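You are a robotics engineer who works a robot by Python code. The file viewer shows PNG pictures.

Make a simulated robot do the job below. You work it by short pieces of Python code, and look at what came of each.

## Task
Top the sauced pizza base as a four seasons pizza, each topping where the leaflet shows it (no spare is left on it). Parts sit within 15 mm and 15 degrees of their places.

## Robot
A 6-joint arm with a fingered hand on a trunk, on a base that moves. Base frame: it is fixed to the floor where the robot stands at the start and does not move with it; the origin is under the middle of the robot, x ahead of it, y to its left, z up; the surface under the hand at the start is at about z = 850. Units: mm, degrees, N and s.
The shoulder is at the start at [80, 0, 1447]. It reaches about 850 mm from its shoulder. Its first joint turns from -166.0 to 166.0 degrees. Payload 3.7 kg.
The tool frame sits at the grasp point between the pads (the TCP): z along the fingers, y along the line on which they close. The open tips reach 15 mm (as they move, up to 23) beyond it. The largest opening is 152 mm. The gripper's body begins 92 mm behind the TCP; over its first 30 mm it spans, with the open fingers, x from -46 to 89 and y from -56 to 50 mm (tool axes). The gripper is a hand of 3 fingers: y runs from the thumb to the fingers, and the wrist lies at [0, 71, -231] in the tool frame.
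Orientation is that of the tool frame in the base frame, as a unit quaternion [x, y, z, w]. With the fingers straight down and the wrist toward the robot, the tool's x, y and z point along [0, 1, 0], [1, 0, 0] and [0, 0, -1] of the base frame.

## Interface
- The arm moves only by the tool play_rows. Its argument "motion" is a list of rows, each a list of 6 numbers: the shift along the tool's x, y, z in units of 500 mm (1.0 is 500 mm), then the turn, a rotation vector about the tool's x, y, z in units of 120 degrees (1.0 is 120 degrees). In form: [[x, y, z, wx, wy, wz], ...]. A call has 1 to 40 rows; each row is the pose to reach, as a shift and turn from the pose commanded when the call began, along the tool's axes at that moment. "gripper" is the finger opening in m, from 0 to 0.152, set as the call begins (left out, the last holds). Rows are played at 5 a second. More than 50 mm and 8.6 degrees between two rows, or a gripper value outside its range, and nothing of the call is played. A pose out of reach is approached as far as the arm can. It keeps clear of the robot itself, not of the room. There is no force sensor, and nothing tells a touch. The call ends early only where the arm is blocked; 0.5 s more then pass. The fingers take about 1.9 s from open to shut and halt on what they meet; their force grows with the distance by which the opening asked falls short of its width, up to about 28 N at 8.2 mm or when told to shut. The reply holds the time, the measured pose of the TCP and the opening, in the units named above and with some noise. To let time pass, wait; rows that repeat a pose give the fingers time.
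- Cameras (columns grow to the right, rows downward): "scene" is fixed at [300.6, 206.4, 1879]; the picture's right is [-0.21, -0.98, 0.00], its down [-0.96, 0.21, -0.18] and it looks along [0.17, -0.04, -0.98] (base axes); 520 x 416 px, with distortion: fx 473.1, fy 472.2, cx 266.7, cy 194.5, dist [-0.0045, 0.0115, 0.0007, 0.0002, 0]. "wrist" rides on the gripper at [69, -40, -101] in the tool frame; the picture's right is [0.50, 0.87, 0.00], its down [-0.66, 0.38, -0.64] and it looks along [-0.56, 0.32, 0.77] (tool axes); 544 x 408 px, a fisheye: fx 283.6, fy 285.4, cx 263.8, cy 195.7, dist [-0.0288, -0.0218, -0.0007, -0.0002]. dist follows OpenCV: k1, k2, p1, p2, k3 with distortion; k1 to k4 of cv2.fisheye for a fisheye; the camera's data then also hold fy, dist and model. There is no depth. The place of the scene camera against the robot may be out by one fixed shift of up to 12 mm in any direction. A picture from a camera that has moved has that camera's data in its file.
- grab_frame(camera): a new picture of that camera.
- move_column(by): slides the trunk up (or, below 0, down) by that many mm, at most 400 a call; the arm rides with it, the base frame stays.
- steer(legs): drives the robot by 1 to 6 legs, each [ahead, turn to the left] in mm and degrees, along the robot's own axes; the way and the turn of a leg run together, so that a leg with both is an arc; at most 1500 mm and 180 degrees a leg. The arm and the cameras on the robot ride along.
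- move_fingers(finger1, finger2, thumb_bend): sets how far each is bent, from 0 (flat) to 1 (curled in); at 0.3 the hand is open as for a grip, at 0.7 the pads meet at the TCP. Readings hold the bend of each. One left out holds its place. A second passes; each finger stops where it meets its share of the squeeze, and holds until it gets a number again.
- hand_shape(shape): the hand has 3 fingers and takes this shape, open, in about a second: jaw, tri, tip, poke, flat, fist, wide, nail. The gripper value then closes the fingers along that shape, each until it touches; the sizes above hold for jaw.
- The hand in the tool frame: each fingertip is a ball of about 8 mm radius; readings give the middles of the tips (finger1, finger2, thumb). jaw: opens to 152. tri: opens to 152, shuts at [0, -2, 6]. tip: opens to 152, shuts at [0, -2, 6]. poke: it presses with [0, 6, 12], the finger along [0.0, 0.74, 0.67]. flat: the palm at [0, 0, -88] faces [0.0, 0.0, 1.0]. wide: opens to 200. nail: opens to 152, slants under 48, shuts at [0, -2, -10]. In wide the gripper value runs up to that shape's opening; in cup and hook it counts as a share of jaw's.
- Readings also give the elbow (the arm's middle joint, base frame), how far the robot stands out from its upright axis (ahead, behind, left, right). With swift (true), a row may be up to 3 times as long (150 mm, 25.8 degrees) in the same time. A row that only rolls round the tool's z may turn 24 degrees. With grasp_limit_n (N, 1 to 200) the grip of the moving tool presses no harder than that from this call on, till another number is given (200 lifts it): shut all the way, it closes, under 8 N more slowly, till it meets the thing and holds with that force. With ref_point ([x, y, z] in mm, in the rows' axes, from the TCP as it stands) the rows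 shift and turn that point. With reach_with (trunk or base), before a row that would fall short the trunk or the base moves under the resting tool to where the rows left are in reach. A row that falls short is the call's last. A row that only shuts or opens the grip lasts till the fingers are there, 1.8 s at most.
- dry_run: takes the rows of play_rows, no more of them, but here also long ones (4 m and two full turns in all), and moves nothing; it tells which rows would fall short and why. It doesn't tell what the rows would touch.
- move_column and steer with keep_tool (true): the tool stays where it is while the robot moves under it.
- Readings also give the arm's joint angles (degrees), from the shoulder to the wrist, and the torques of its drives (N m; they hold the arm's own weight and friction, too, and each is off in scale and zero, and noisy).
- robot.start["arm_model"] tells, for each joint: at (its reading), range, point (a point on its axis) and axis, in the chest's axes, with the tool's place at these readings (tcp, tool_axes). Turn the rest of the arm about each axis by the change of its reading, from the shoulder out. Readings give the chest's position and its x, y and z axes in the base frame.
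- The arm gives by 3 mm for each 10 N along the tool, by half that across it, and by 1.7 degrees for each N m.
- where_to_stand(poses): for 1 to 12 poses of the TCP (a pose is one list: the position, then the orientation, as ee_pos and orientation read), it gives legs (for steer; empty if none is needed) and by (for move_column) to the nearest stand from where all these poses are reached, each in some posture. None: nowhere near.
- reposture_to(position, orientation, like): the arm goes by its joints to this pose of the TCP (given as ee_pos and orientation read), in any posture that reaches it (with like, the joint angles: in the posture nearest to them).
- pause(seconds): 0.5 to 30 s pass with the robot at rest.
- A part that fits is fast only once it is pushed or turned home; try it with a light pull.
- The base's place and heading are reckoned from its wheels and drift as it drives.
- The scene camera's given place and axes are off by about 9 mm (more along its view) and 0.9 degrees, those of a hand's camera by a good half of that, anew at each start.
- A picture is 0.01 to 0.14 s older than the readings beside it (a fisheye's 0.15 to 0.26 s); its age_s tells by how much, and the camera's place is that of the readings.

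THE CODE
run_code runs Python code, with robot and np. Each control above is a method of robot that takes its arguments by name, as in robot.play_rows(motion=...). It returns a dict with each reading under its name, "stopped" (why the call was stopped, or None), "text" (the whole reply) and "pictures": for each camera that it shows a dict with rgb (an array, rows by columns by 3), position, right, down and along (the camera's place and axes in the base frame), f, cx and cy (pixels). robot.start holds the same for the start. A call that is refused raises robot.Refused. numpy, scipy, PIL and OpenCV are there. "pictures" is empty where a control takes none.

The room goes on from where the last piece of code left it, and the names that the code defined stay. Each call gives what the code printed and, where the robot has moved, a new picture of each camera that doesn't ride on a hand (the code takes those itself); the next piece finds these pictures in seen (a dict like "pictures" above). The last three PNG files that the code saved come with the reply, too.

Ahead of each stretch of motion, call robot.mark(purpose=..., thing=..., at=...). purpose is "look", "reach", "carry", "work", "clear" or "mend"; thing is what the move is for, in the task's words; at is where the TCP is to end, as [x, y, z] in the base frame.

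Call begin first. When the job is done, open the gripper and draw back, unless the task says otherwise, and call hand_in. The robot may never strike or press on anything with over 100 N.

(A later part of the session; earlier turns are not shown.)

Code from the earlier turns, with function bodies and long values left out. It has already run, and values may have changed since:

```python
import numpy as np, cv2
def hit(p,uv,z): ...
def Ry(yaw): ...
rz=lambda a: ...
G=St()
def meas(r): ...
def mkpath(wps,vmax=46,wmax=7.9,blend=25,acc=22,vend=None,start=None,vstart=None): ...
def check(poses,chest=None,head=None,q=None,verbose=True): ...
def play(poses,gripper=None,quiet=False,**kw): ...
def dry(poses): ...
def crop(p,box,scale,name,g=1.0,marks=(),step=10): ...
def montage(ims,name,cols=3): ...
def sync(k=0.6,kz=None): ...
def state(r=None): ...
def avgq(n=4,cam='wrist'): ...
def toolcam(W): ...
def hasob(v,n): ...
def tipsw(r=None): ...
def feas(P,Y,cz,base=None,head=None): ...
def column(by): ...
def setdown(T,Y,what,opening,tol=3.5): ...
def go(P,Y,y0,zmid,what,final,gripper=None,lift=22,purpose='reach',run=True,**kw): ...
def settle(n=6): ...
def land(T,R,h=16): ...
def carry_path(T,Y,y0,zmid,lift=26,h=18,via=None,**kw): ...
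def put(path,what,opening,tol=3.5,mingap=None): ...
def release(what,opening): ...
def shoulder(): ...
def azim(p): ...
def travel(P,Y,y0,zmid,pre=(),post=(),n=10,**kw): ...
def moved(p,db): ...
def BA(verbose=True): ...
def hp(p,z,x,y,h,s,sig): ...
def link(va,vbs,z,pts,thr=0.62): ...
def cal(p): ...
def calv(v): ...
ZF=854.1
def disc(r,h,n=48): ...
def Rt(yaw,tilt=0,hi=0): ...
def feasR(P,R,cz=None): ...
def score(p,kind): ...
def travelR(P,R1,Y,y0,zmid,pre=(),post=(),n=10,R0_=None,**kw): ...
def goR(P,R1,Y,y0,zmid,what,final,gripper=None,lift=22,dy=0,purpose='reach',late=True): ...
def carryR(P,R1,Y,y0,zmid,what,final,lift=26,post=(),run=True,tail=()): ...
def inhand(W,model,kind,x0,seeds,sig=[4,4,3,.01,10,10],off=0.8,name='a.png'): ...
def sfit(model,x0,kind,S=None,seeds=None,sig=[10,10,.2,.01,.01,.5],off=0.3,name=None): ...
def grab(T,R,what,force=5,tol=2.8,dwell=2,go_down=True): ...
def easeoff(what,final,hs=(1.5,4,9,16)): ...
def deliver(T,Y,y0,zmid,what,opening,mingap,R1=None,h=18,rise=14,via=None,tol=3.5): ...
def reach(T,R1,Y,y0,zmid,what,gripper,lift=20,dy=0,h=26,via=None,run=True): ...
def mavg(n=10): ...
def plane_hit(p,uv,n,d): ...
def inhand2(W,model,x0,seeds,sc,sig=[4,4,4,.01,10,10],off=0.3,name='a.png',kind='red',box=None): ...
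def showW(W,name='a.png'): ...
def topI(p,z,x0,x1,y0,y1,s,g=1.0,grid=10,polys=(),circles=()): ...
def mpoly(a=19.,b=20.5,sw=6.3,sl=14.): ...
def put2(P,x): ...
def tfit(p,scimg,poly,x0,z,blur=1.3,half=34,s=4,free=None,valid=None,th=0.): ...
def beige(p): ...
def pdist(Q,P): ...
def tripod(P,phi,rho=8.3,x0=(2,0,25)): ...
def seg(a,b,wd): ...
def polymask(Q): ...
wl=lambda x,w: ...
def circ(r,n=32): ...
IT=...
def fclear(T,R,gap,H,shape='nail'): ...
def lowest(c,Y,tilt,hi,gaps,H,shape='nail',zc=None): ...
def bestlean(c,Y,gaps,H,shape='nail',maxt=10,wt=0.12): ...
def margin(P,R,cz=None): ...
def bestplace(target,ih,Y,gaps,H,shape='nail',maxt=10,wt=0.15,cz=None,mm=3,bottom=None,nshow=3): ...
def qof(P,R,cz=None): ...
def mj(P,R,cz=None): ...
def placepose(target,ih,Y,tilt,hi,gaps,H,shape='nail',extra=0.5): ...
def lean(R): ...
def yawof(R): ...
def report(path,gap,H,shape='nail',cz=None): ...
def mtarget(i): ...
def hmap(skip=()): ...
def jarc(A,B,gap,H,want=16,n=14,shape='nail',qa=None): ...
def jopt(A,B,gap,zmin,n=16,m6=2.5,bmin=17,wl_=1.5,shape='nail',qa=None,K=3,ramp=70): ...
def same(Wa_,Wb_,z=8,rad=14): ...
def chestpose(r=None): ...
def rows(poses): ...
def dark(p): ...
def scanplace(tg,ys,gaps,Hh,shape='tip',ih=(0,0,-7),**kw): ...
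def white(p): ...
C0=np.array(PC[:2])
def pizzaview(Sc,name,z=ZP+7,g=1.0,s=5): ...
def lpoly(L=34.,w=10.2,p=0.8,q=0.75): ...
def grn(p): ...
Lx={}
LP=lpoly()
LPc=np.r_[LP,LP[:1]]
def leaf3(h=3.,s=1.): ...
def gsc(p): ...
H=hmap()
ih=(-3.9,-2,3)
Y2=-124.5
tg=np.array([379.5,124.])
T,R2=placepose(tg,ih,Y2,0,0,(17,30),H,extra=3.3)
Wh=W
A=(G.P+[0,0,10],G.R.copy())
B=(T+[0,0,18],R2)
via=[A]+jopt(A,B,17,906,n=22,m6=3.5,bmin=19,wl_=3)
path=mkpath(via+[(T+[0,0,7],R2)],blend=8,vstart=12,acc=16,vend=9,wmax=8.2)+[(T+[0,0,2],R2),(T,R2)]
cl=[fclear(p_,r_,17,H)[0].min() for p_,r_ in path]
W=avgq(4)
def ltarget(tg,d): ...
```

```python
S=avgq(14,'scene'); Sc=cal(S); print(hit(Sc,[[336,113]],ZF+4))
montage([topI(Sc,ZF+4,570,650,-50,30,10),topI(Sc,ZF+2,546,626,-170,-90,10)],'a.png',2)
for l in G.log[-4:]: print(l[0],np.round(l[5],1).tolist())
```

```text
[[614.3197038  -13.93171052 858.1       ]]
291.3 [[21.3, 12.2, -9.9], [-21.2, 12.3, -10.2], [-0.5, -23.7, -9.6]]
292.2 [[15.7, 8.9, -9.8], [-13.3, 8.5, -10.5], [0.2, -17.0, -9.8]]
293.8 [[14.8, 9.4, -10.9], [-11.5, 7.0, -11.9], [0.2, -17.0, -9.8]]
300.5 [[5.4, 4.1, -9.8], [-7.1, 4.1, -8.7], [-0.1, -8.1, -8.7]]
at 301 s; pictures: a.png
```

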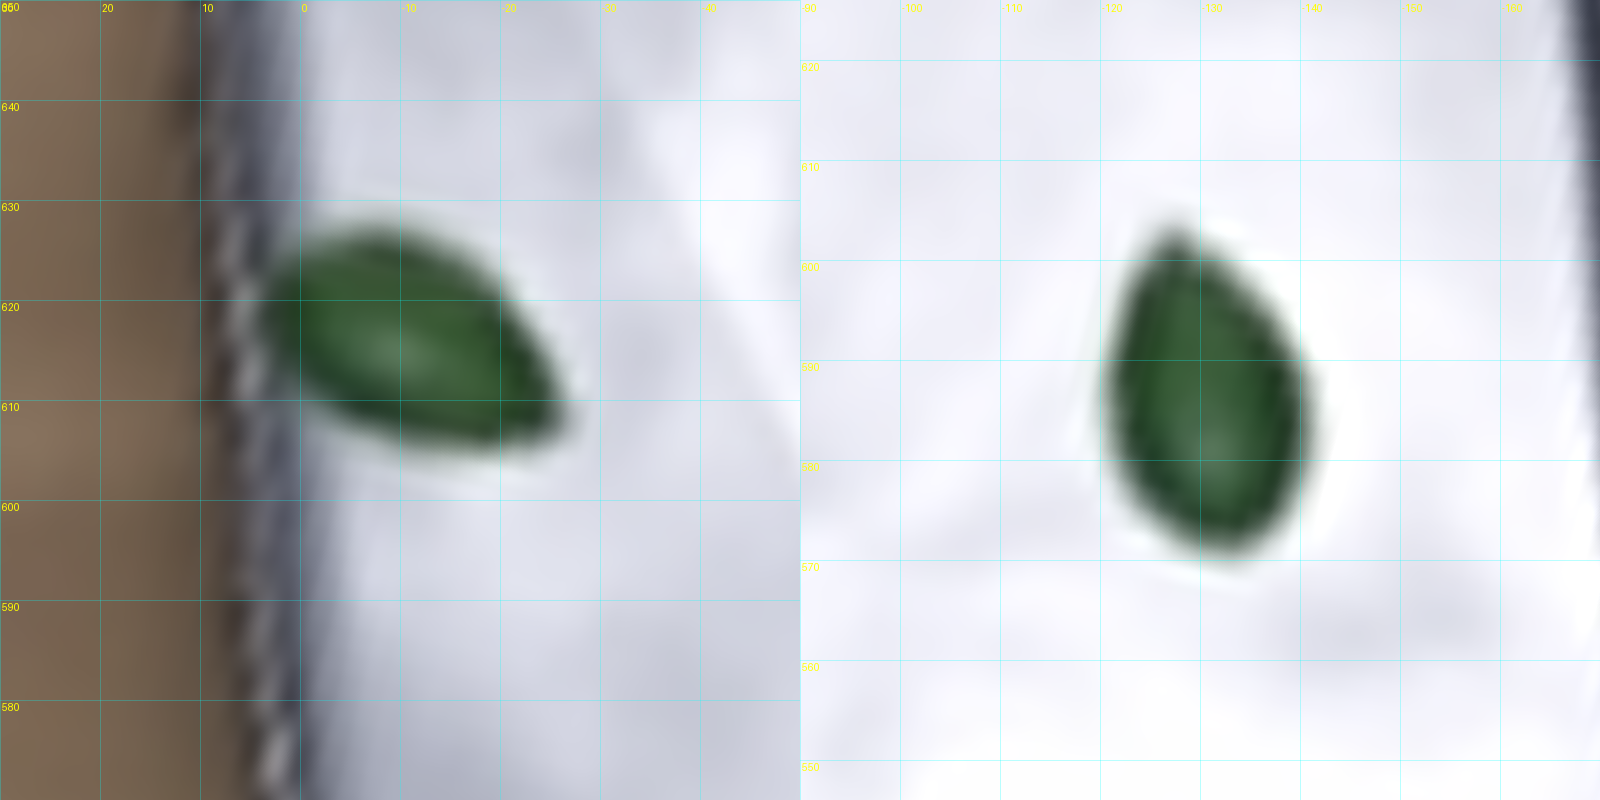

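```python
x,q=tfit(Sc,np.clip(score(S,'green'),-0.05,0.05),LP,[615,-11,-113],ZF+4,half=28); print(x.round(1),q); Lx['A']=x.copy(); IT['LA']=(LP,tuple(x),ZF+7)
x,q=tfit(Sc,np.clip(score(S,'green'),-0.05,0.05),LP,list(Lx['C']),ZF+2,half=28); print('LC',x.round(1),Lx['C'].round(1),q)
sync(0.6,0.5); Y=-205.4; Rg=Ry(Y); c=put2(np.array([[-1.5,0]]),Lx['C'])[0]+[0,0.8]; T=np.r_[c,ZF+0.5]
print('clear of the ribs',fclear(T+[0,0,-1.5+2.5],Rg,0,hmap(('LC',)))[0].round(1),feasR(T,Rg))
A=(G.P+[0,0,15],rz(-3)@G.R)
wps=[A]+jopt(A,(T+[0,0,24],Rg),0,904,n=10,wl_=3,bmin=20,ramp=130,m6=3)+[(T+[0,0,10],Rg)]
path=mkpath(wps,blend=10,vstart=10,acc=14,vend=9)+[(T+[0,0,4],Rg),(T+[0,0,1],Rg),(T,Rg)]
assert check(path); print(np.round([fclear(p_,r_,0,hmap())[0].min() for p_,r_ in path])); dry(path)
for Yv in (-130,-125,-120): print(Yv,mj(np.array([522,-92,854.]),Ry(Yv)))
for Yv in (58,62,66,70): print(Yv,mj(np.array([520,-94,849.]),Ry(Yv)))
```

```text
[ 615.1  -11.7 -116.7] 0.9561473604872388
LC [ 369.  -117.4  -23.7] [ 366.6 -118.3  -21.9] 0.9643102400474636
clear of the ribs [2.7 3.2 2.6]  11(J7)
n 17 q end [ 51.  11.   0. 105.  13. -78. 161.] min [  25.    6.    0.  105.   13. -109.  127.] max [ 51.  12.   0. 124.  41. -78. 162.]
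[12. 20. 22. 26. 28. 38. 57. 53. 49. 43. 36. 26. 16.  7.  1. -2. -3.]
every row is in reach
fingertips at the last pose, as now bent (base frame): [[359.0, -120.0, 865.0], [365.0, -109.0, 864.0], [373.0, -120.0, 864.0]]
-130 J6  25 b36
-125 J6  23 b32
-120 J6  22 b28
58 J6  22 b23
62 J6  23 b27
66 J6  24 b30
70 J6  25 b33
at 301 s; pictures: scene
```

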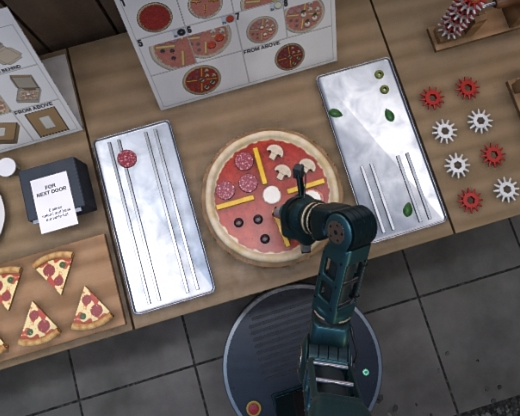

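```python
robot.mark(purpose='mend',thing='basil leaf',at=[float(v) for v in np.round(T)])
r=play(path); state(); print((tipsw()-[0,0,ZF]).round(1))
W=avgq(3); showW(W,'b.png'); Wd0=W
```

```text
t 304.4 pos [ 365.6 -116.9  857.3] err [ 0.3 -0.   2.7] [-0.07 -0.32  0.08] gap 0.0 stopped None
tips [[5.4, 4.1, -9.8], [-5.4, 3.4, -10.0], [-0.1, -6.3, -10.1]] bend [0.75, 0.75, 0.89] tq [-0.18, 8.19, 3.27, 4.92, 0.26, -0.03, 0.05] gap 0.0
[[ 359.5 -120.    13. ]
 [ 364.8 -110.6   13.2]
 [ 371.3 -119.5   13.3]]
at 304 s; pictures: scene, b.png
```

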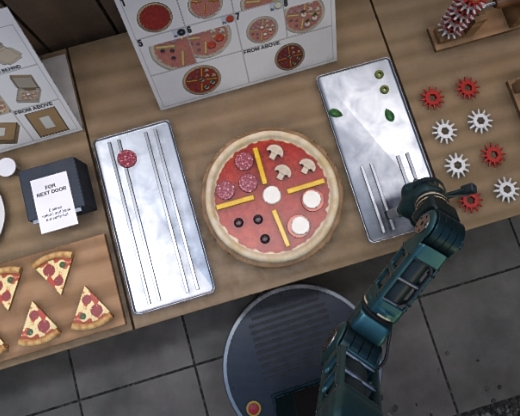

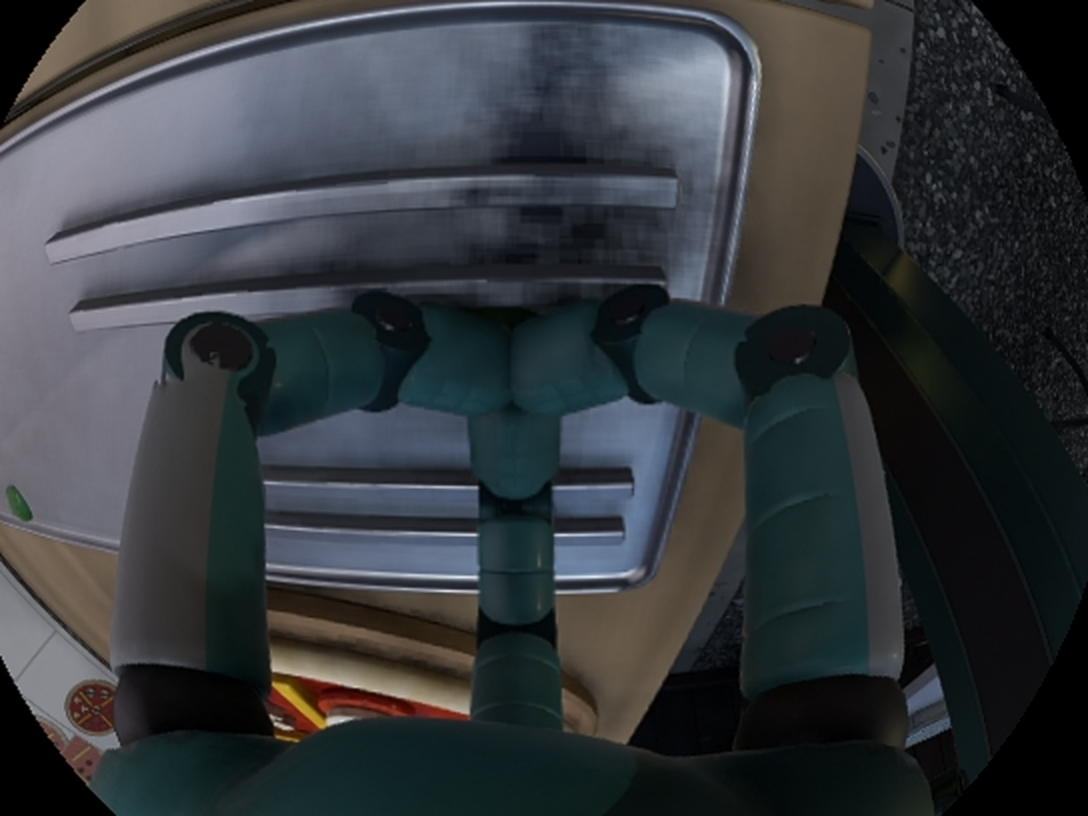

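```python
z=G.P[2]; robot.mark(purpose='mend',thing='basil leaf',at=[522.,-92.,855.])
path=mkpath([(np.array([374,-105.5,z]),Rg),(np.array([395,-100.5,z]),Ry(Y+6))],blend=8,vmax=14,wmax=7.9,vstart=5,acc=5,vend=6)
assert check(path); r=play(path); state()
W=settle(4); showW(W,'b.png')
montage([topI(cal(w_),ZF+6.5,320,440,-190,-70,7,1.6) for w_ in (Wd0,W)],'a.png',2)
```

```text
n 5 q end [ 47.  13.   0. 102.  14. -77. 159.] min [ 47.  11.   0. 102.  12. -78. 159.] max [ 50.  13.   0. 105.  14. -77. 163.]
t 305.8 pos [395.3 -99.4 855.8] err [0.3 1.1 1.2] [-0.32  0.05 -0.14] gap 0.0 stopped None
tips [[8.1, 3.1, -9.4], [-5.5, 4.1, -9.2], [-0.1, -6.3, -10.1]] bend [0.75, 0.75, 0.89] tq [-0.79, 9.82, 2.61, 5.1, 0.5, 0.01, 0.14] gap 0.0
at 306 s; pictures: scene, b.png, a.png
```

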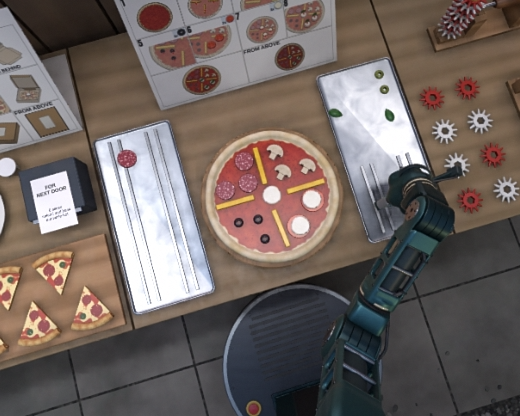

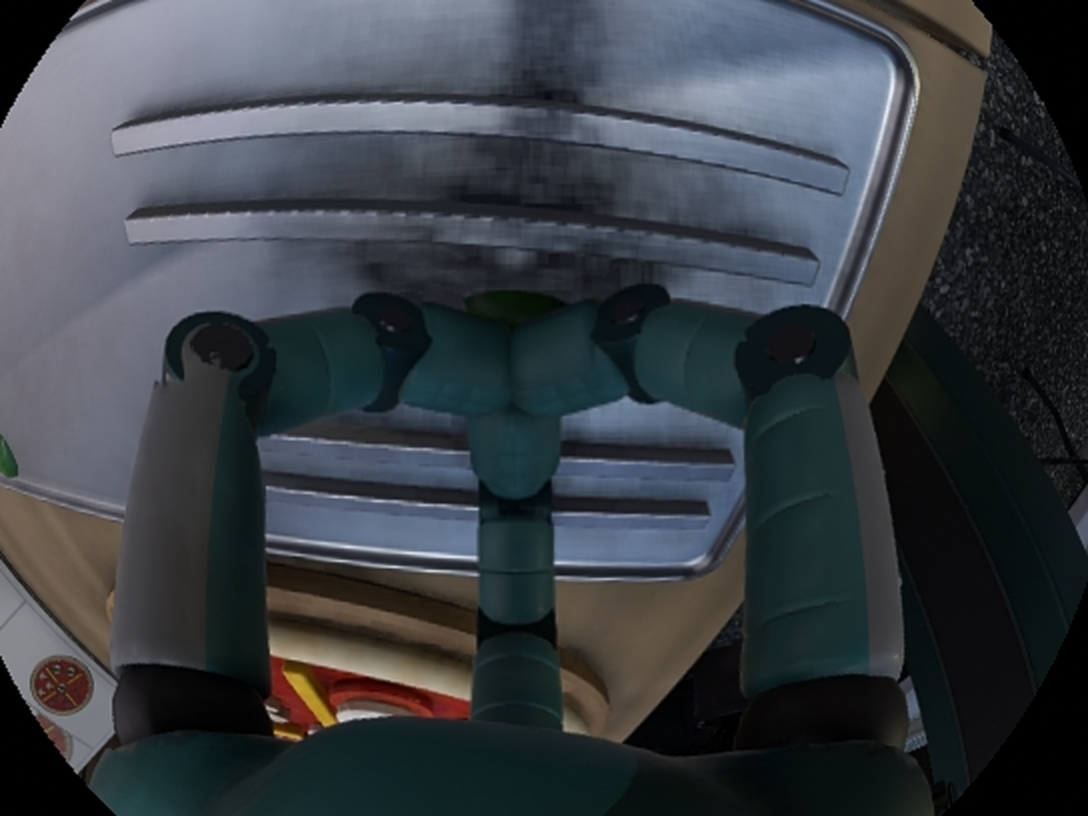

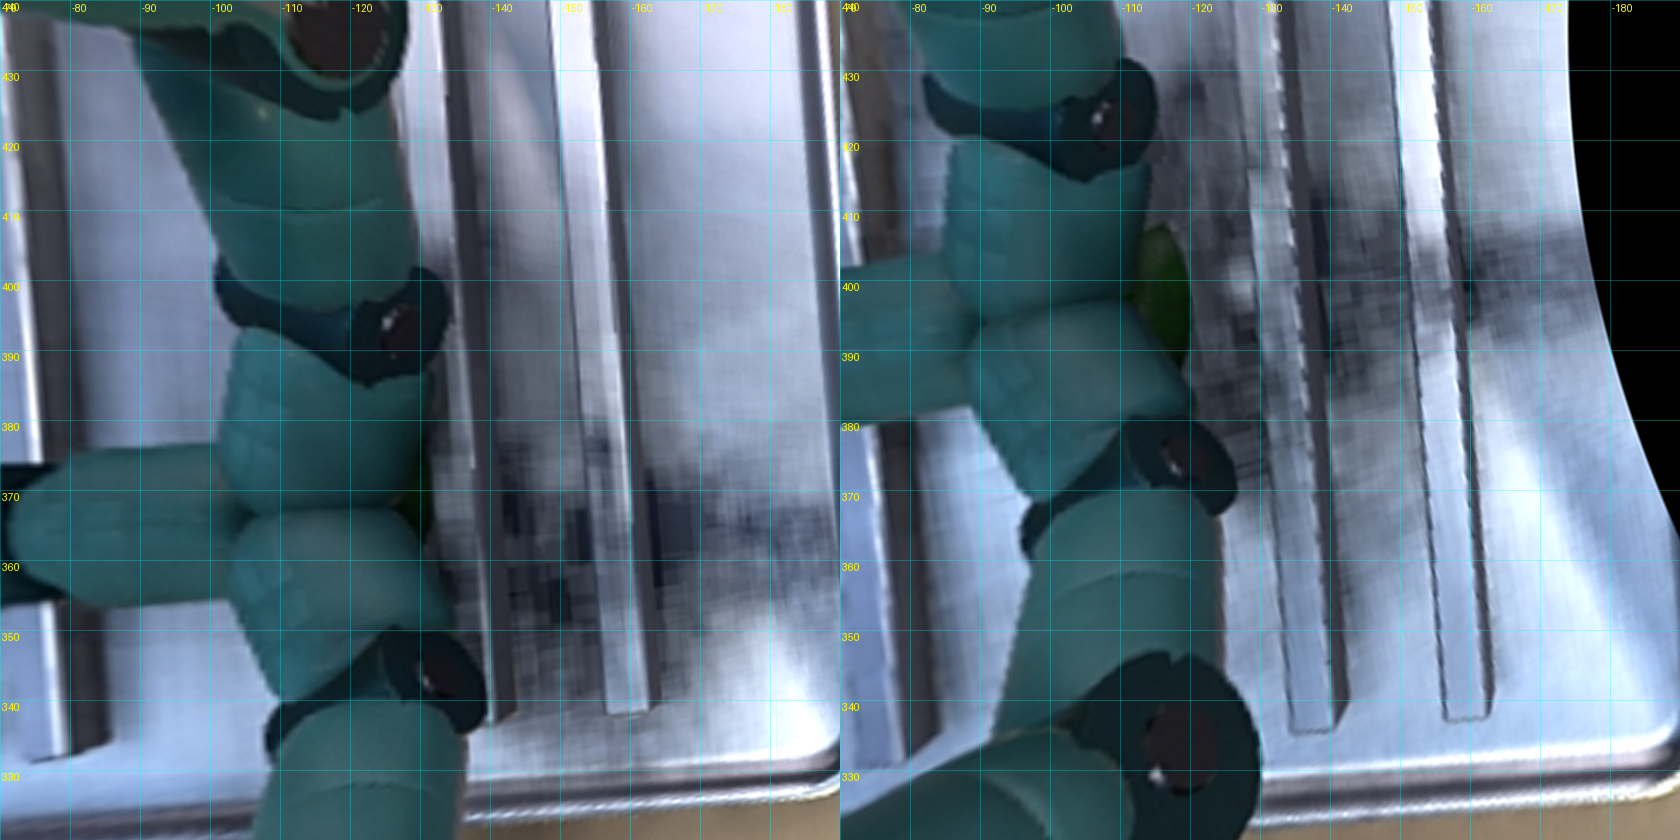

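```python
import inspect
print(G.P, Y)
state()
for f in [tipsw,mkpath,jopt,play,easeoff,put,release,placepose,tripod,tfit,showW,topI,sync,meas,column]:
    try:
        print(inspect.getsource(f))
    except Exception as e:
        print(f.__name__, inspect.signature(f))
```

```text
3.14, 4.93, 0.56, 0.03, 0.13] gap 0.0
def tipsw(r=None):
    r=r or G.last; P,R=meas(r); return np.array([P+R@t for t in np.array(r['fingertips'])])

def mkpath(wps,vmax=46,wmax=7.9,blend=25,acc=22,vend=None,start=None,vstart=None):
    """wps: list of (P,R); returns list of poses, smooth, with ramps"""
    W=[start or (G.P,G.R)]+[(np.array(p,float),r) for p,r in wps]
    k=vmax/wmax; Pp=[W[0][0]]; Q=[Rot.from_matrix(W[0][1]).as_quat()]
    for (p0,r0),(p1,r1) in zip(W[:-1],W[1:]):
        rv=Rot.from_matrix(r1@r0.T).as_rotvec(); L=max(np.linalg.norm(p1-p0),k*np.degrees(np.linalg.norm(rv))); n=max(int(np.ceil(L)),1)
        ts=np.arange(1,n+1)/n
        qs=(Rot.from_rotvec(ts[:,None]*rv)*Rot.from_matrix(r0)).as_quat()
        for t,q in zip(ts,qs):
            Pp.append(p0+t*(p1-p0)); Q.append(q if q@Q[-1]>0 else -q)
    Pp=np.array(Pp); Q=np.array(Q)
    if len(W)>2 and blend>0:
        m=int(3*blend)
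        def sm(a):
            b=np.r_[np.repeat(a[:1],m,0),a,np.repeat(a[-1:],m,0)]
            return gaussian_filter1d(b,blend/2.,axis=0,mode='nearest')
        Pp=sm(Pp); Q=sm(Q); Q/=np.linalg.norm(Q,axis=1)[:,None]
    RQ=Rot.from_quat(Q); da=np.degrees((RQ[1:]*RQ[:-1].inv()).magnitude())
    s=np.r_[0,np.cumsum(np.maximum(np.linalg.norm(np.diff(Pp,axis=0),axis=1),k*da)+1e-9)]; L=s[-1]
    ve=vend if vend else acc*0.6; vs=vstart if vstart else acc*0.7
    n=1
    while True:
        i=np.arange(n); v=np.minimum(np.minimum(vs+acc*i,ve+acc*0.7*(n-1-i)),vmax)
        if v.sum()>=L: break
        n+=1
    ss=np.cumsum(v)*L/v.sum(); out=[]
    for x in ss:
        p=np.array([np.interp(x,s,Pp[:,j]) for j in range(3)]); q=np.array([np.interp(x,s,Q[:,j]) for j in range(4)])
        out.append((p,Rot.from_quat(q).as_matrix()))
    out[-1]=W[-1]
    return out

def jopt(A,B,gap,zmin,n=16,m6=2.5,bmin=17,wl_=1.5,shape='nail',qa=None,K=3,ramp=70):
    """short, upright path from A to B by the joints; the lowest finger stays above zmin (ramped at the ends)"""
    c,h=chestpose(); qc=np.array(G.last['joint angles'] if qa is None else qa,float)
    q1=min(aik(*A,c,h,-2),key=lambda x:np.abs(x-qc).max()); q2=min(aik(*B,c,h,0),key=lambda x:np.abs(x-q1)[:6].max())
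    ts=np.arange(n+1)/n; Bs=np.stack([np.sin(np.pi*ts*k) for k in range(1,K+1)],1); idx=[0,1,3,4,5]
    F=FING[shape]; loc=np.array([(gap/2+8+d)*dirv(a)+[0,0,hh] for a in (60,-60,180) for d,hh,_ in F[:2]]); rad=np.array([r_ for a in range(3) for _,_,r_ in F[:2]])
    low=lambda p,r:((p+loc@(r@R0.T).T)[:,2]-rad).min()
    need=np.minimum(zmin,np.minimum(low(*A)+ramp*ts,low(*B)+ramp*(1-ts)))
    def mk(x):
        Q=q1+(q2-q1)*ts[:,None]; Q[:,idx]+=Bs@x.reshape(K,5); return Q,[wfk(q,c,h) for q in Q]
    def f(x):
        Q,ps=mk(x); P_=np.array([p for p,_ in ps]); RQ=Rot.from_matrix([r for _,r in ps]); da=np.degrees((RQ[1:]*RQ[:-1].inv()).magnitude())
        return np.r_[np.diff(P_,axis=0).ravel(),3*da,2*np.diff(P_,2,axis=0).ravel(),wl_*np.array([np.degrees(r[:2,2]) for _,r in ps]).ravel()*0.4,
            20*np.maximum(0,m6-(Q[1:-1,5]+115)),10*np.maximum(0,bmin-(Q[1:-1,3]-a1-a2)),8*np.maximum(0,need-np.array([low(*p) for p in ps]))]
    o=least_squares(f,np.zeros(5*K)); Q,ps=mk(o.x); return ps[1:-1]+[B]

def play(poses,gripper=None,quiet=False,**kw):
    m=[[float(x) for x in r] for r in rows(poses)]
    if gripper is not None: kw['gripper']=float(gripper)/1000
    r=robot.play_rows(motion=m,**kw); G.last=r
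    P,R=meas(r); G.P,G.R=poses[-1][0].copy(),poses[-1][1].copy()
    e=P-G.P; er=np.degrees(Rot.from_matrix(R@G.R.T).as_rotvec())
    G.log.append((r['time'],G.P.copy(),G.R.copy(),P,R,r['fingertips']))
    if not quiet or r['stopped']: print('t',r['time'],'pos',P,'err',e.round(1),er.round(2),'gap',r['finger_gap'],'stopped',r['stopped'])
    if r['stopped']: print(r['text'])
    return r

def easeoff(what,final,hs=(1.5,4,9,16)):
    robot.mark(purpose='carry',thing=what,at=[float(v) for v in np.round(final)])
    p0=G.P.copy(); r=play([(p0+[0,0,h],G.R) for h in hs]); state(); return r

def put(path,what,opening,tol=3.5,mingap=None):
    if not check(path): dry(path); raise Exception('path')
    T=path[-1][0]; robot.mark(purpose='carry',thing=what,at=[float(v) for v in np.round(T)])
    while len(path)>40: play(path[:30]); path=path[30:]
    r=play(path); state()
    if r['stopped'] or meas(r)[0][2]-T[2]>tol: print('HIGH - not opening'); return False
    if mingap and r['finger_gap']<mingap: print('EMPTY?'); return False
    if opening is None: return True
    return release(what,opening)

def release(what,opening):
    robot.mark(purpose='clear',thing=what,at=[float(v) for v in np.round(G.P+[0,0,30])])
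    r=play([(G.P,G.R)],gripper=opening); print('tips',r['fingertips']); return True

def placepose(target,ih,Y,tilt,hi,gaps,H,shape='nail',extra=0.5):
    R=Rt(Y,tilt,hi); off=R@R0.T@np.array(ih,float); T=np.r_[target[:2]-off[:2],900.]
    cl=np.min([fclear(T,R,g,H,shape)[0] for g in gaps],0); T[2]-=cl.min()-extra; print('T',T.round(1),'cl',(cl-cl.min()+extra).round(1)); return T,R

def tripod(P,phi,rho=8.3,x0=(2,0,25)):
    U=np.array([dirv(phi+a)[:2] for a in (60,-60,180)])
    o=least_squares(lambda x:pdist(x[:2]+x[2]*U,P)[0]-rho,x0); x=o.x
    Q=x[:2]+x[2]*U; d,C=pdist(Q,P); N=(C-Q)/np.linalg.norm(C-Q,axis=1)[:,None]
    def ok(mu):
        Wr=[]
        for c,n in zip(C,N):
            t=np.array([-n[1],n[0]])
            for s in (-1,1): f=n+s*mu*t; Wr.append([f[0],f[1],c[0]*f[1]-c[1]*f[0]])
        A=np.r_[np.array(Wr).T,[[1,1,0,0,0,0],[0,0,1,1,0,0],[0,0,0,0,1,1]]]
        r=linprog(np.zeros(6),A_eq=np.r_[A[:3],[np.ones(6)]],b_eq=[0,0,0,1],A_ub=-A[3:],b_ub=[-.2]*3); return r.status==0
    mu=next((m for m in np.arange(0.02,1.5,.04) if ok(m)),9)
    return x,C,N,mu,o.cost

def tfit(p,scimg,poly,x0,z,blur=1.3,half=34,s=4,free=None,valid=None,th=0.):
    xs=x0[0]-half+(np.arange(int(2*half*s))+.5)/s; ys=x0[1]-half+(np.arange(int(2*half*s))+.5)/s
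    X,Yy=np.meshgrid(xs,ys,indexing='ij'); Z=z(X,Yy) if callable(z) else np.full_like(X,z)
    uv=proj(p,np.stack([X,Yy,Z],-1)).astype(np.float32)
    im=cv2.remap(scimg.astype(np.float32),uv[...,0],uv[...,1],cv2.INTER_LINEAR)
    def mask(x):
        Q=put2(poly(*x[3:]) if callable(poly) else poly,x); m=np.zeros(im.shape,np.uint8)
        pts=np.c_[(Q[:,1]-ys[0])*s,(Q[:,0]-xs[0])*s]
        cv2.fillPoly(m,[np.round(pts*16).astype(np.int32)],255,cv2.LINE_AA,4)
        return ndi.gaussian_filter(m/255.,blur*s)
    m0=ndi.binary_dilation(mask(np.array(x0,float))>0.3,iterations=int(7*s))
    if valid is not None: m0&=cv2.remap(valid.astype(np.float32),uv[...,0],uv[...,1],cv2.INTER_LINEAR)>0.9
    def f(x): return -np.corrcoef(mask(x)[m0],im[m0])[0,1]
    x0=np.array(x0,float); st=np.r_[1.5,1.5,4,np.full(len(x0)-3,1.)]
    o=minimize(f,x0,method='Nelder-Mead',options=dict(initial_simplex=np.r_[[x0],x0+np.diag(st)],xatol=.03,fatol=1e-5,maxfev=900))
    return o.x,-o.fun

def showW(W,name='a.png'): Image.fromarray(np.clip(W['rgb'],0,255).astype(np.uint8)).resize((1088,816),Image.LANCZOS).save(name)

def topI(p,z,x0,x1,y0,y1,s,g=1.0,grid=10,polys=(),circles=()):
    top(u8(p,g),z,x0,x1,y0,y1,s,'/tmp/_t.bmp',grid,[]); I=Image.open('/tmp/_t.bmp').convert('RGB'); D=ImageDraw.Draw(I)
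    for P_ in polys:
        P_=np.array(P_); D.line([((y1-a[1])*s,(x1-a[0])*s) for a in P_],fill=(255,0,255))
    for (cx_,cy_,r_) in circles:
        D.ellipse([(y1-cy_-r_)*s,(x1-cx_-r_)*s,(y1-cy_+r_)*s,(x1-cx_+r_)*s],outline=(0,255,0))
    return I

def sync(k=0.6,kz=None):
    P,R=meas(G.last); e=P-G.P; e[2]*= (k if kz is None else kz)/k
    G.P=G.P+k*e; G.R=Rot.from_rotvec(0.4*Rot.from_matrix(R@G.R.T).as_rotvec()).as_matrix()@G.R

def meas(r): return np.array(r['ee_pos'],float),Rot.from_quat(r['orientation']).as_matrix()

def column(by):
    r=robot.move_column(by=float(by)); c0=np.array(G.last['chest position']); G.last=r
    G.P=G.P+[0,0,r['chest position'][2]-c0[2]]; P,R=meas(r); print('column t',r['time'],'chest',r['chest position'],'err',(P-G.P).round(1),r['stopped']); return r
at 306 s; pictures: none, as the robot has not moved
```

```python
S=avgq(4,'scene'); W=avgq(3,'wrist')
Sc=cal(S)
showW(W,'a.png')
topI(Sc,ZF,340,660,-180,30,3,g=1.0,grid=20).save('b.png')
print(LP.round(1)[::3])
```

```text
[[-17.    0. ]
 [-15.6   3.5]
 [-11.6   7.5]
 [ -5.7   9.9]
 [  1.2   9.8]
 [  7.8   7.3]
 [ 13.2   3.9]
 [ 16.4   1. ]
 [ 16.8  -0.4]
 [ 14.5  -2.9]
 [  9.8  -6.2]
 [  3.5  -9.2]
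 [ -3.5 -10.2]
 [ -9.8  -8.5]
 [-14.5  -4.9]
 [-16.8  -1. ]]
at 306 s; pictures: a.png, b.png
```

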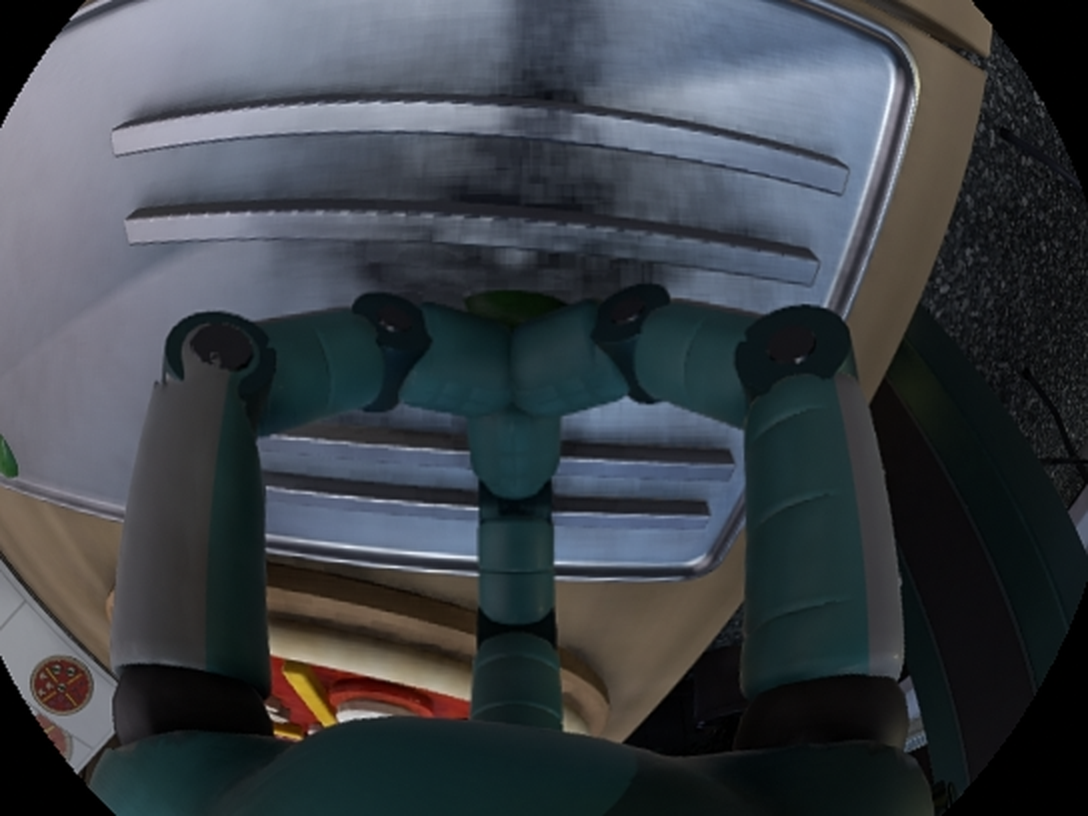

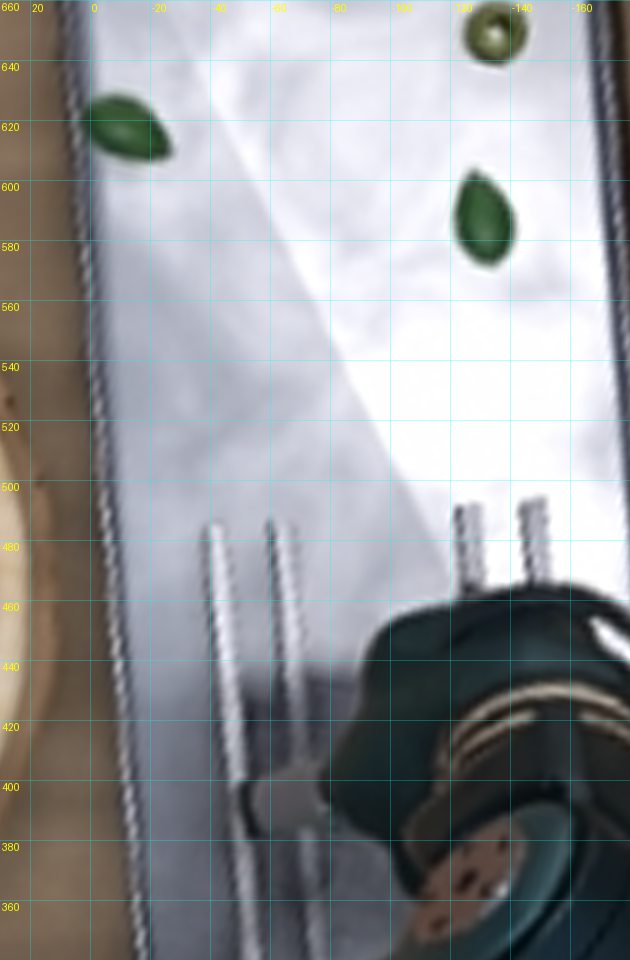

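```python
pw=cal(W); print(G.P,yawof(G.R),meas(G.last)[0]); print(tipsw().round(1))
t=tipsw()
I1=topI(pw,ZF+1.5,360,430,-140,-70,10,g=2.0,grid=10,polys=[put2(LPc,np.array([394,-106,-20.]))],circles=[(a[0],a[1],8) for a in t])
I1.save('a.png')
crop(W,(200,120,320,200),8,'b.png',2.0)
print(LPc.shape)
```

```text
[ 395.  -100.5  854.6] 160.60000000000002 [395.3 -99.4 855.8]
[[ 389.7 -105.9  865.2]
 [ 393.3  -92.8  865. ]
 [ 401.3 -101.4  865.9]]
(47, 2)
at 306 s; pictures: a.png, b.png
```

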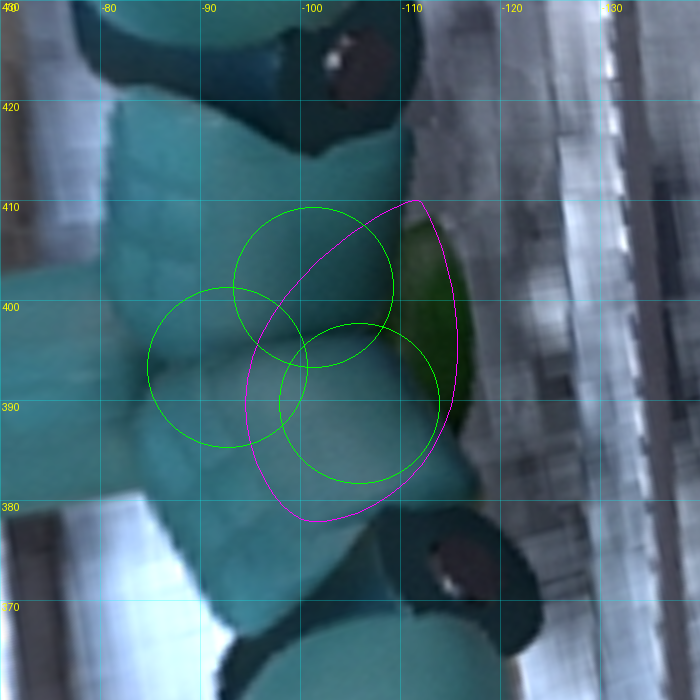

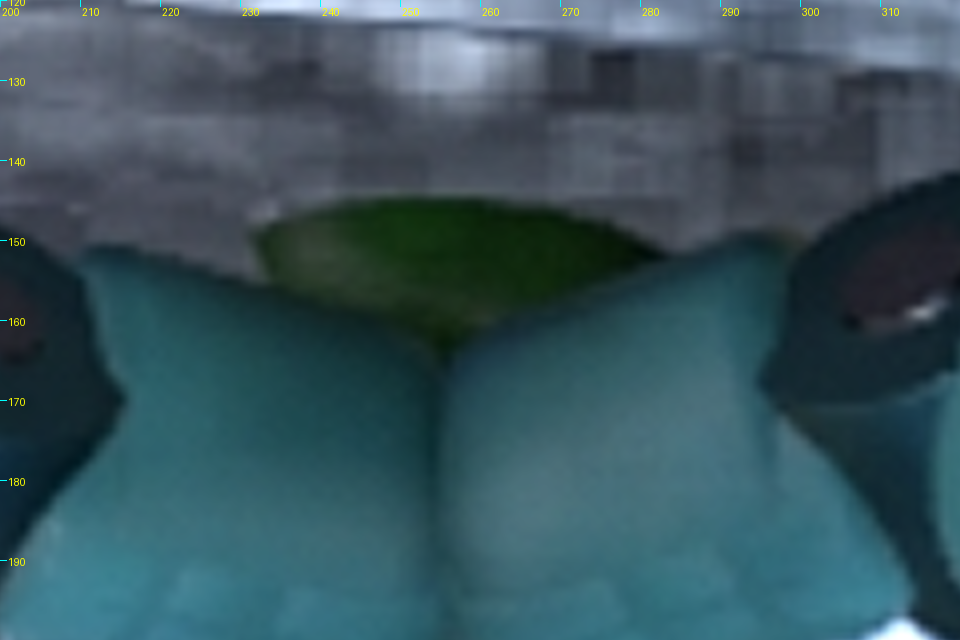

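```python
pts={'t0':(428.5,85.5,889.7),'t1':(379.5,124,889.7),'c':(457.1,168.4,884),'LCend':(522,-92,849),'LAend':(532,-55,849),'LB':(585,-131,849),'LA':(615,-12,856)}
yaws=list(range(-220,-79,10))+list(range(40,181,10))
for cz in (1331,1400):
    print('chest',cz)
    print('      '+' '.join('%7d'%y for y in yaws))
    for k,p in pts.items():
        print('%-6s'%k+' '.join(feasR(np.array(p,float),Ry(y),cz) for y in yaws))
```

```text
chest 1331
         -220    -210    -200    -190    -180    -170    -160    -150    -140    -130    -120    -110    -100     -90     -80      40      50      60      70      80      90     100     110     120     130     140     150     160     170     180
t0     19(J7)  10(J7)  -0(J7)  -6(J7)   4(J7)  14(J7)  23(J7)  20(J6)  15(J6)  10(J6)   5(J6)   0(J6)  -5(J6) -10(J6) -16(J6) -23(J6) -18(J6) -13(J6)  -8(J6)  -3(J6)   3(J6)   8(J6)  13(J6)  17(J6)  22(J6)  19(J7)  10(J7)  -0(J7)  -6(J7)   4(J7)
t1     21(J4)  14(J7)   5(J7)  -6(J7)  -0(J7)  10(J7)  19(J7)  19(J6)  14(J6)   9(J6)   4(J6)  -1(J6)  -7(J6) -12(J6) -17(J6) -30(J6) -25(J6) -20(J6) -15(J6)  -9(J6)  -4(J6)   2(J6)   7(J6)  12(J6)  17(J6)  21(J4)  14(J7)   5(J7)  -6(J7)  -0(J7)
c      23(J6)  22(J7)  12(J7)   2(J7)  -8(J7)   2(J7)  12(J7)  22(J7)  23(J6)  19(J6)  14(J6)   9(J6)   4(J6)  -1(J6)  -7(J6) -25(J6) -21(J6) -17(J6) -12(J6)  -7(J6)  -2(J6)   4(J6)   9(J6)  14(J6)  19(J6)  23(J6)  22(J7)  12(J7)   2(J7)  -8(J7)
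LCend   6(J7)  -7(J7)   3(J7)  15(J7)  27(J7)  38(J7)  39(J6)  35(J6)  30(J6)  26(J6)  23(J6)   far     far     far     far     far     far    23(J6)  26(J6)  30(J6)  34(J6)  38(J6)  40(J7)  29(J7)  18(J7)   6(J7)  -7(J7)   3(J7)  15(J7)  27(J7)
LAend  10(J7)  -2(J7)  -2(J7)  10(J7)  22(J7)  33(J7)  39(J6)  35(J6)  31(J6)  26(J6)  22(J6)  19(J6)  19(J6)   far     far     far    19(J6)  19(J6)  22(J6)  26(J6)  31(J6)  35(J6)  39(J6)  33(J7)  22(J7)  10(J7)  -2(J7)  -2(J7)  10(J7)  22(J7)
LB      9(J7)  -7(J7)   6(J7)  22(J7)  26(J4)   far     far     far     far     far     far     far     far     far     far     far     far     far     far     far     far     far     far    25(J4)  24(J7)   9(J7)  -7(J7)   6(J7)  22(J7)  26(J4)
LA     22(J7)   9(J7)  -5(J7)   3(J7)  16(J7)  29(J7)  41(J4)  34(J4)   far     far     far     far     far     far     far     far     far     far     far     far     far     far    30(J4)  39(J4)  35(J7)  22(J7)   9(J7)  -5(J7)   3(J7)  16(J7)
chest 1400
         -220    -210    -200    -190    -180    -170    -160    -150    -140    -130    -120    -110    -100     -90     -80      40      50      60      70      80      90     100     110     120     130     140     150     160     170     180
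t0     24(J7)  13(J7)   1(J7)  -5(J7)   7(J7)  18(J7)  29(J7)  32(J6)  27(J6)  22(J6)  16(J6)  10(J6)   5(J6)  -0(J6)  -5(J6) -12(J6)  -8(J6)  -3(J6)   2(J6)   7(J6)  13(J6)  19(J6)  24(J6)  30(J6)  35(J6)  24(J7)  13(J7)   1(J7)  -5(J7)   7(J7)
t1     30(J7)  19(J7)   7(J7)  -5(J7)   1(J7)  13(J7)  25(J7)  33(J6)  27(J6)  21(J6)  16(J6)  10(J6)   4(J6)  -2(J6)  -7(J6) -19(J6) -15(J6) -10(J6)  -5(J6)   1(J6)   7(J6)  13(J6)  19(J6)  24(J6)  30(J6)  30(J7)  19(J7)   7(J7)  -5(J7)   1(J7)
c      36(J6)  28(J7)  16(J7)   5(J7)  -8(J7)   4(J7)  16(J7)  27(J7)  36(J6)  31(J6)  25(J6)  20(J6)  14(J6)   9(J6)   3(J6) -13(J6) -10(J6)  -6(J6)  -2(J6)   3(J6)   8(J6)  14(J6)  19(J6)  25(J6)  30(J6)  36(J6)  28(J7)  16(J7)   5(J7)  -8(J7)
LCend   9(J7)  -6(J7)   6(J7)  21(J7)  34(J7)  47(J7)  42(J4)  35(J4)   far     far     far     far     far     far     far     far     far     far     far     far    33(J4)  41(J4)  47(J4)  37(J7)  23(J7)   9(J7)  -6(J7)   6(J7)  21(J7)  34(J7)
LAend  14(J7)  -0(J7)  -0(J7)  14(J7)  28(J7)  41(J7)  49(J4)  43(J4)  36(J4)   far     far     far     far     far     far     far     far     far     far     far    35(J4)  43(J4)  49(J4)  41(J7)  28(J7)  14(J7)  -0(J7)  -0(J7)  14(J7)  28(J7)
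LB      far     far     far     far     far     far     far     far     far     far     far     far     far     far     far     far     far     far     far     far     far     far     far     far     far     far     far     far     far     far  
LA      far     far     far     far     far     far     far     far     far     far     far     far     far     far     far     far     far     far     far     far     far     far     far     far     far     far     far     far     far     far
at 306 s; pictures: none, as the robot has not moved
```

```python
R=G.R.copy(); p0=G.P.copy(); T=np.array([392.5,-107.,ZF-0.3])
robot.mark(purpose='reach',thing='basil leaf',at=[float(v) for v in np.round(T)])
r=play([(p0+[0,0,5.5],R),(T+[0,0,6.5],R),(T+[0,0,3],R),(T,R)]); state()
W=settle(3); pw=cal(W); t=tipsw(); print(t.round(1))
I1=topI(pw,ZF+1.5,360,430,-140,-70,10,g=2.0,grid=10,polys=[put2(LPc,np.array([393,-107.6,-20.]))],circles=[(a[0],a[1],8) for a in t]); I1.save('a.png')
crop(W,(200,120,320,200),8,'b.png',2.0)
```

```text
t 307.5 pos [ 393.1 -107.9  857.6] err [ 0.6 -0.9  3.8] [-0.12 -0.23  0.02] gap 0.0 stopped None
tips [[8.1, 3.1, -9.4], [-5.5, 4.1, -9.2], [-0.1, -6.3, -10.1]] bend [0.75, 0.75, 0.89] tq [-0.08, 8.84, 2.71, 3.87, -0.08, -0.36, 0.0] gap 0.0
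[[ 387.5 -114.5  867. ]
 [ 391.  -101.3  866.8]
 [ 399.  -109.9  867.7]]
at 308 s; pictures: scene, a.png, b.png
```

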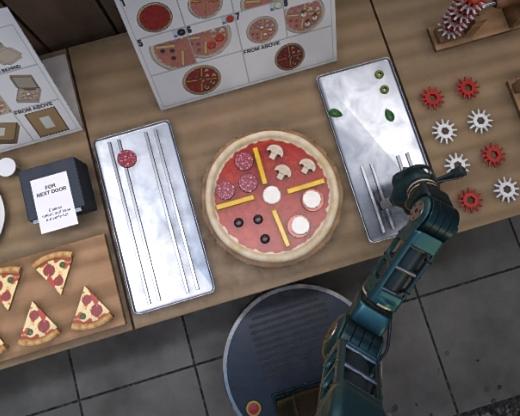

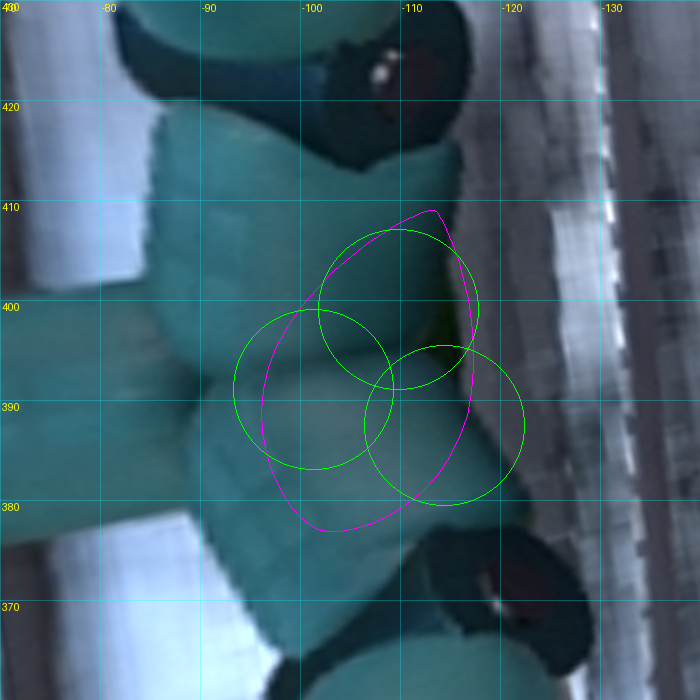

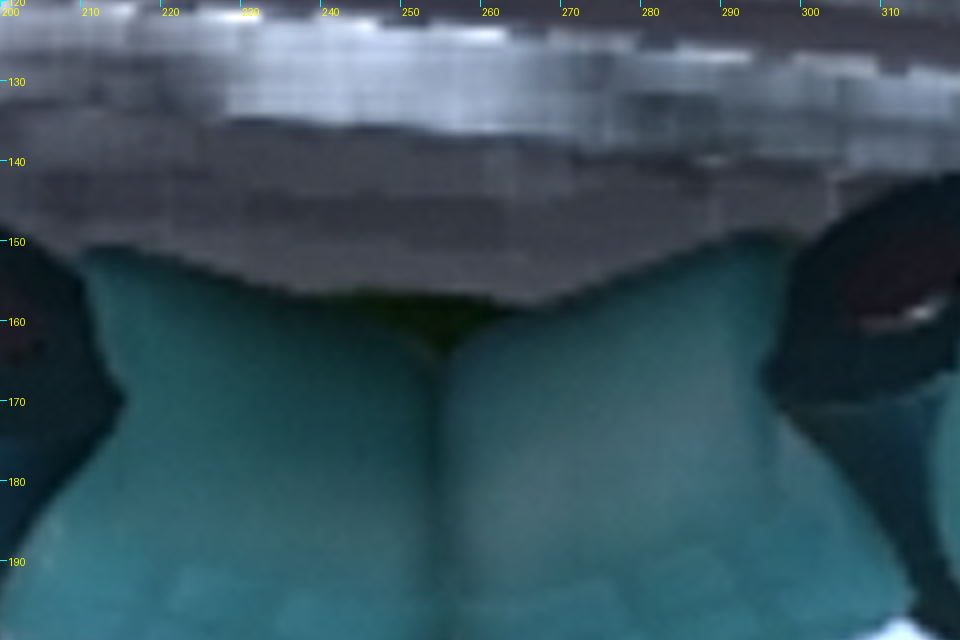

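```python
z=ZF+0.0
def dragpath(pts,y0,y1,z,step=13):
    pts=np.array([G.P[:2]]+list(pts),float); s=np.r_[0,np.cumsum(np.linalg.norm(np.diff(pts,axis=0),axis=1))]
    n=max(int(np.ceil(s[-1]/step)),int(np.ceil(abs(y1-y0)/7.6)))+1
    v=np.ones(n); v[0]=.5; v[-1]=.5; u=np.cumsum(v)/v.sum()
    return [(np.r_[np.interp(a*s[-1],s,pts[:,0]),np.interp(a*s[-1],s,pts[:,1]),z],Ry(y0+a*(y1-y0))) for a in u]
path=dragpath([(425,-100.5),(458,-97)],-199.4,-161,z)
print(check(path))
robot.mark(purpose='work',thing='basil leaf',at=[458,-97,854])
r=play(path); state()
W=settle(3); pw=cal(W); t=tipsw(); print(t.round(1)); P=meas(G.last)[0]
I1=topI(pw,ZF+1.5,P[0]-50,P[0]+30,P[1]-40,P[1]+30,9,g=2.0,grid=10,circles=[(a[0],a[1],8) for a in t]); I1.save('a.png')
showW(W,'b.png')
```

```text
n 7 q end [ 46.  26.   0.  81.  34. -85. 124.] min [ 46.  15.   0.  81.  17. -85. 124.] max [ 48.  26.   0.  99.  34. -77. 155.]
True
t 309.7 pos [457.8 -96.5 855.9] err [-0.2  0.5  1.8] [-0.03  0.16 -0.04] gap 0.0 stopped None
tips [[8.1, 3.1, -9.4], [-5.5, 4.1, -9.2], [-0.1, -6.3, -10.1]] bend [0.75, 0.75, 0.89] tq [-0.94, 13.59, 3.18, 5.16, 0.66, -0.14, -0.08] gap 0.0
[[ 457.6 -105.1  865.3]
 [ 452.3  -92.6  865.1]
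 [ 463.8  -94.3  866. ]]
at 310 s; pictures: scene, a.png, b.png
```

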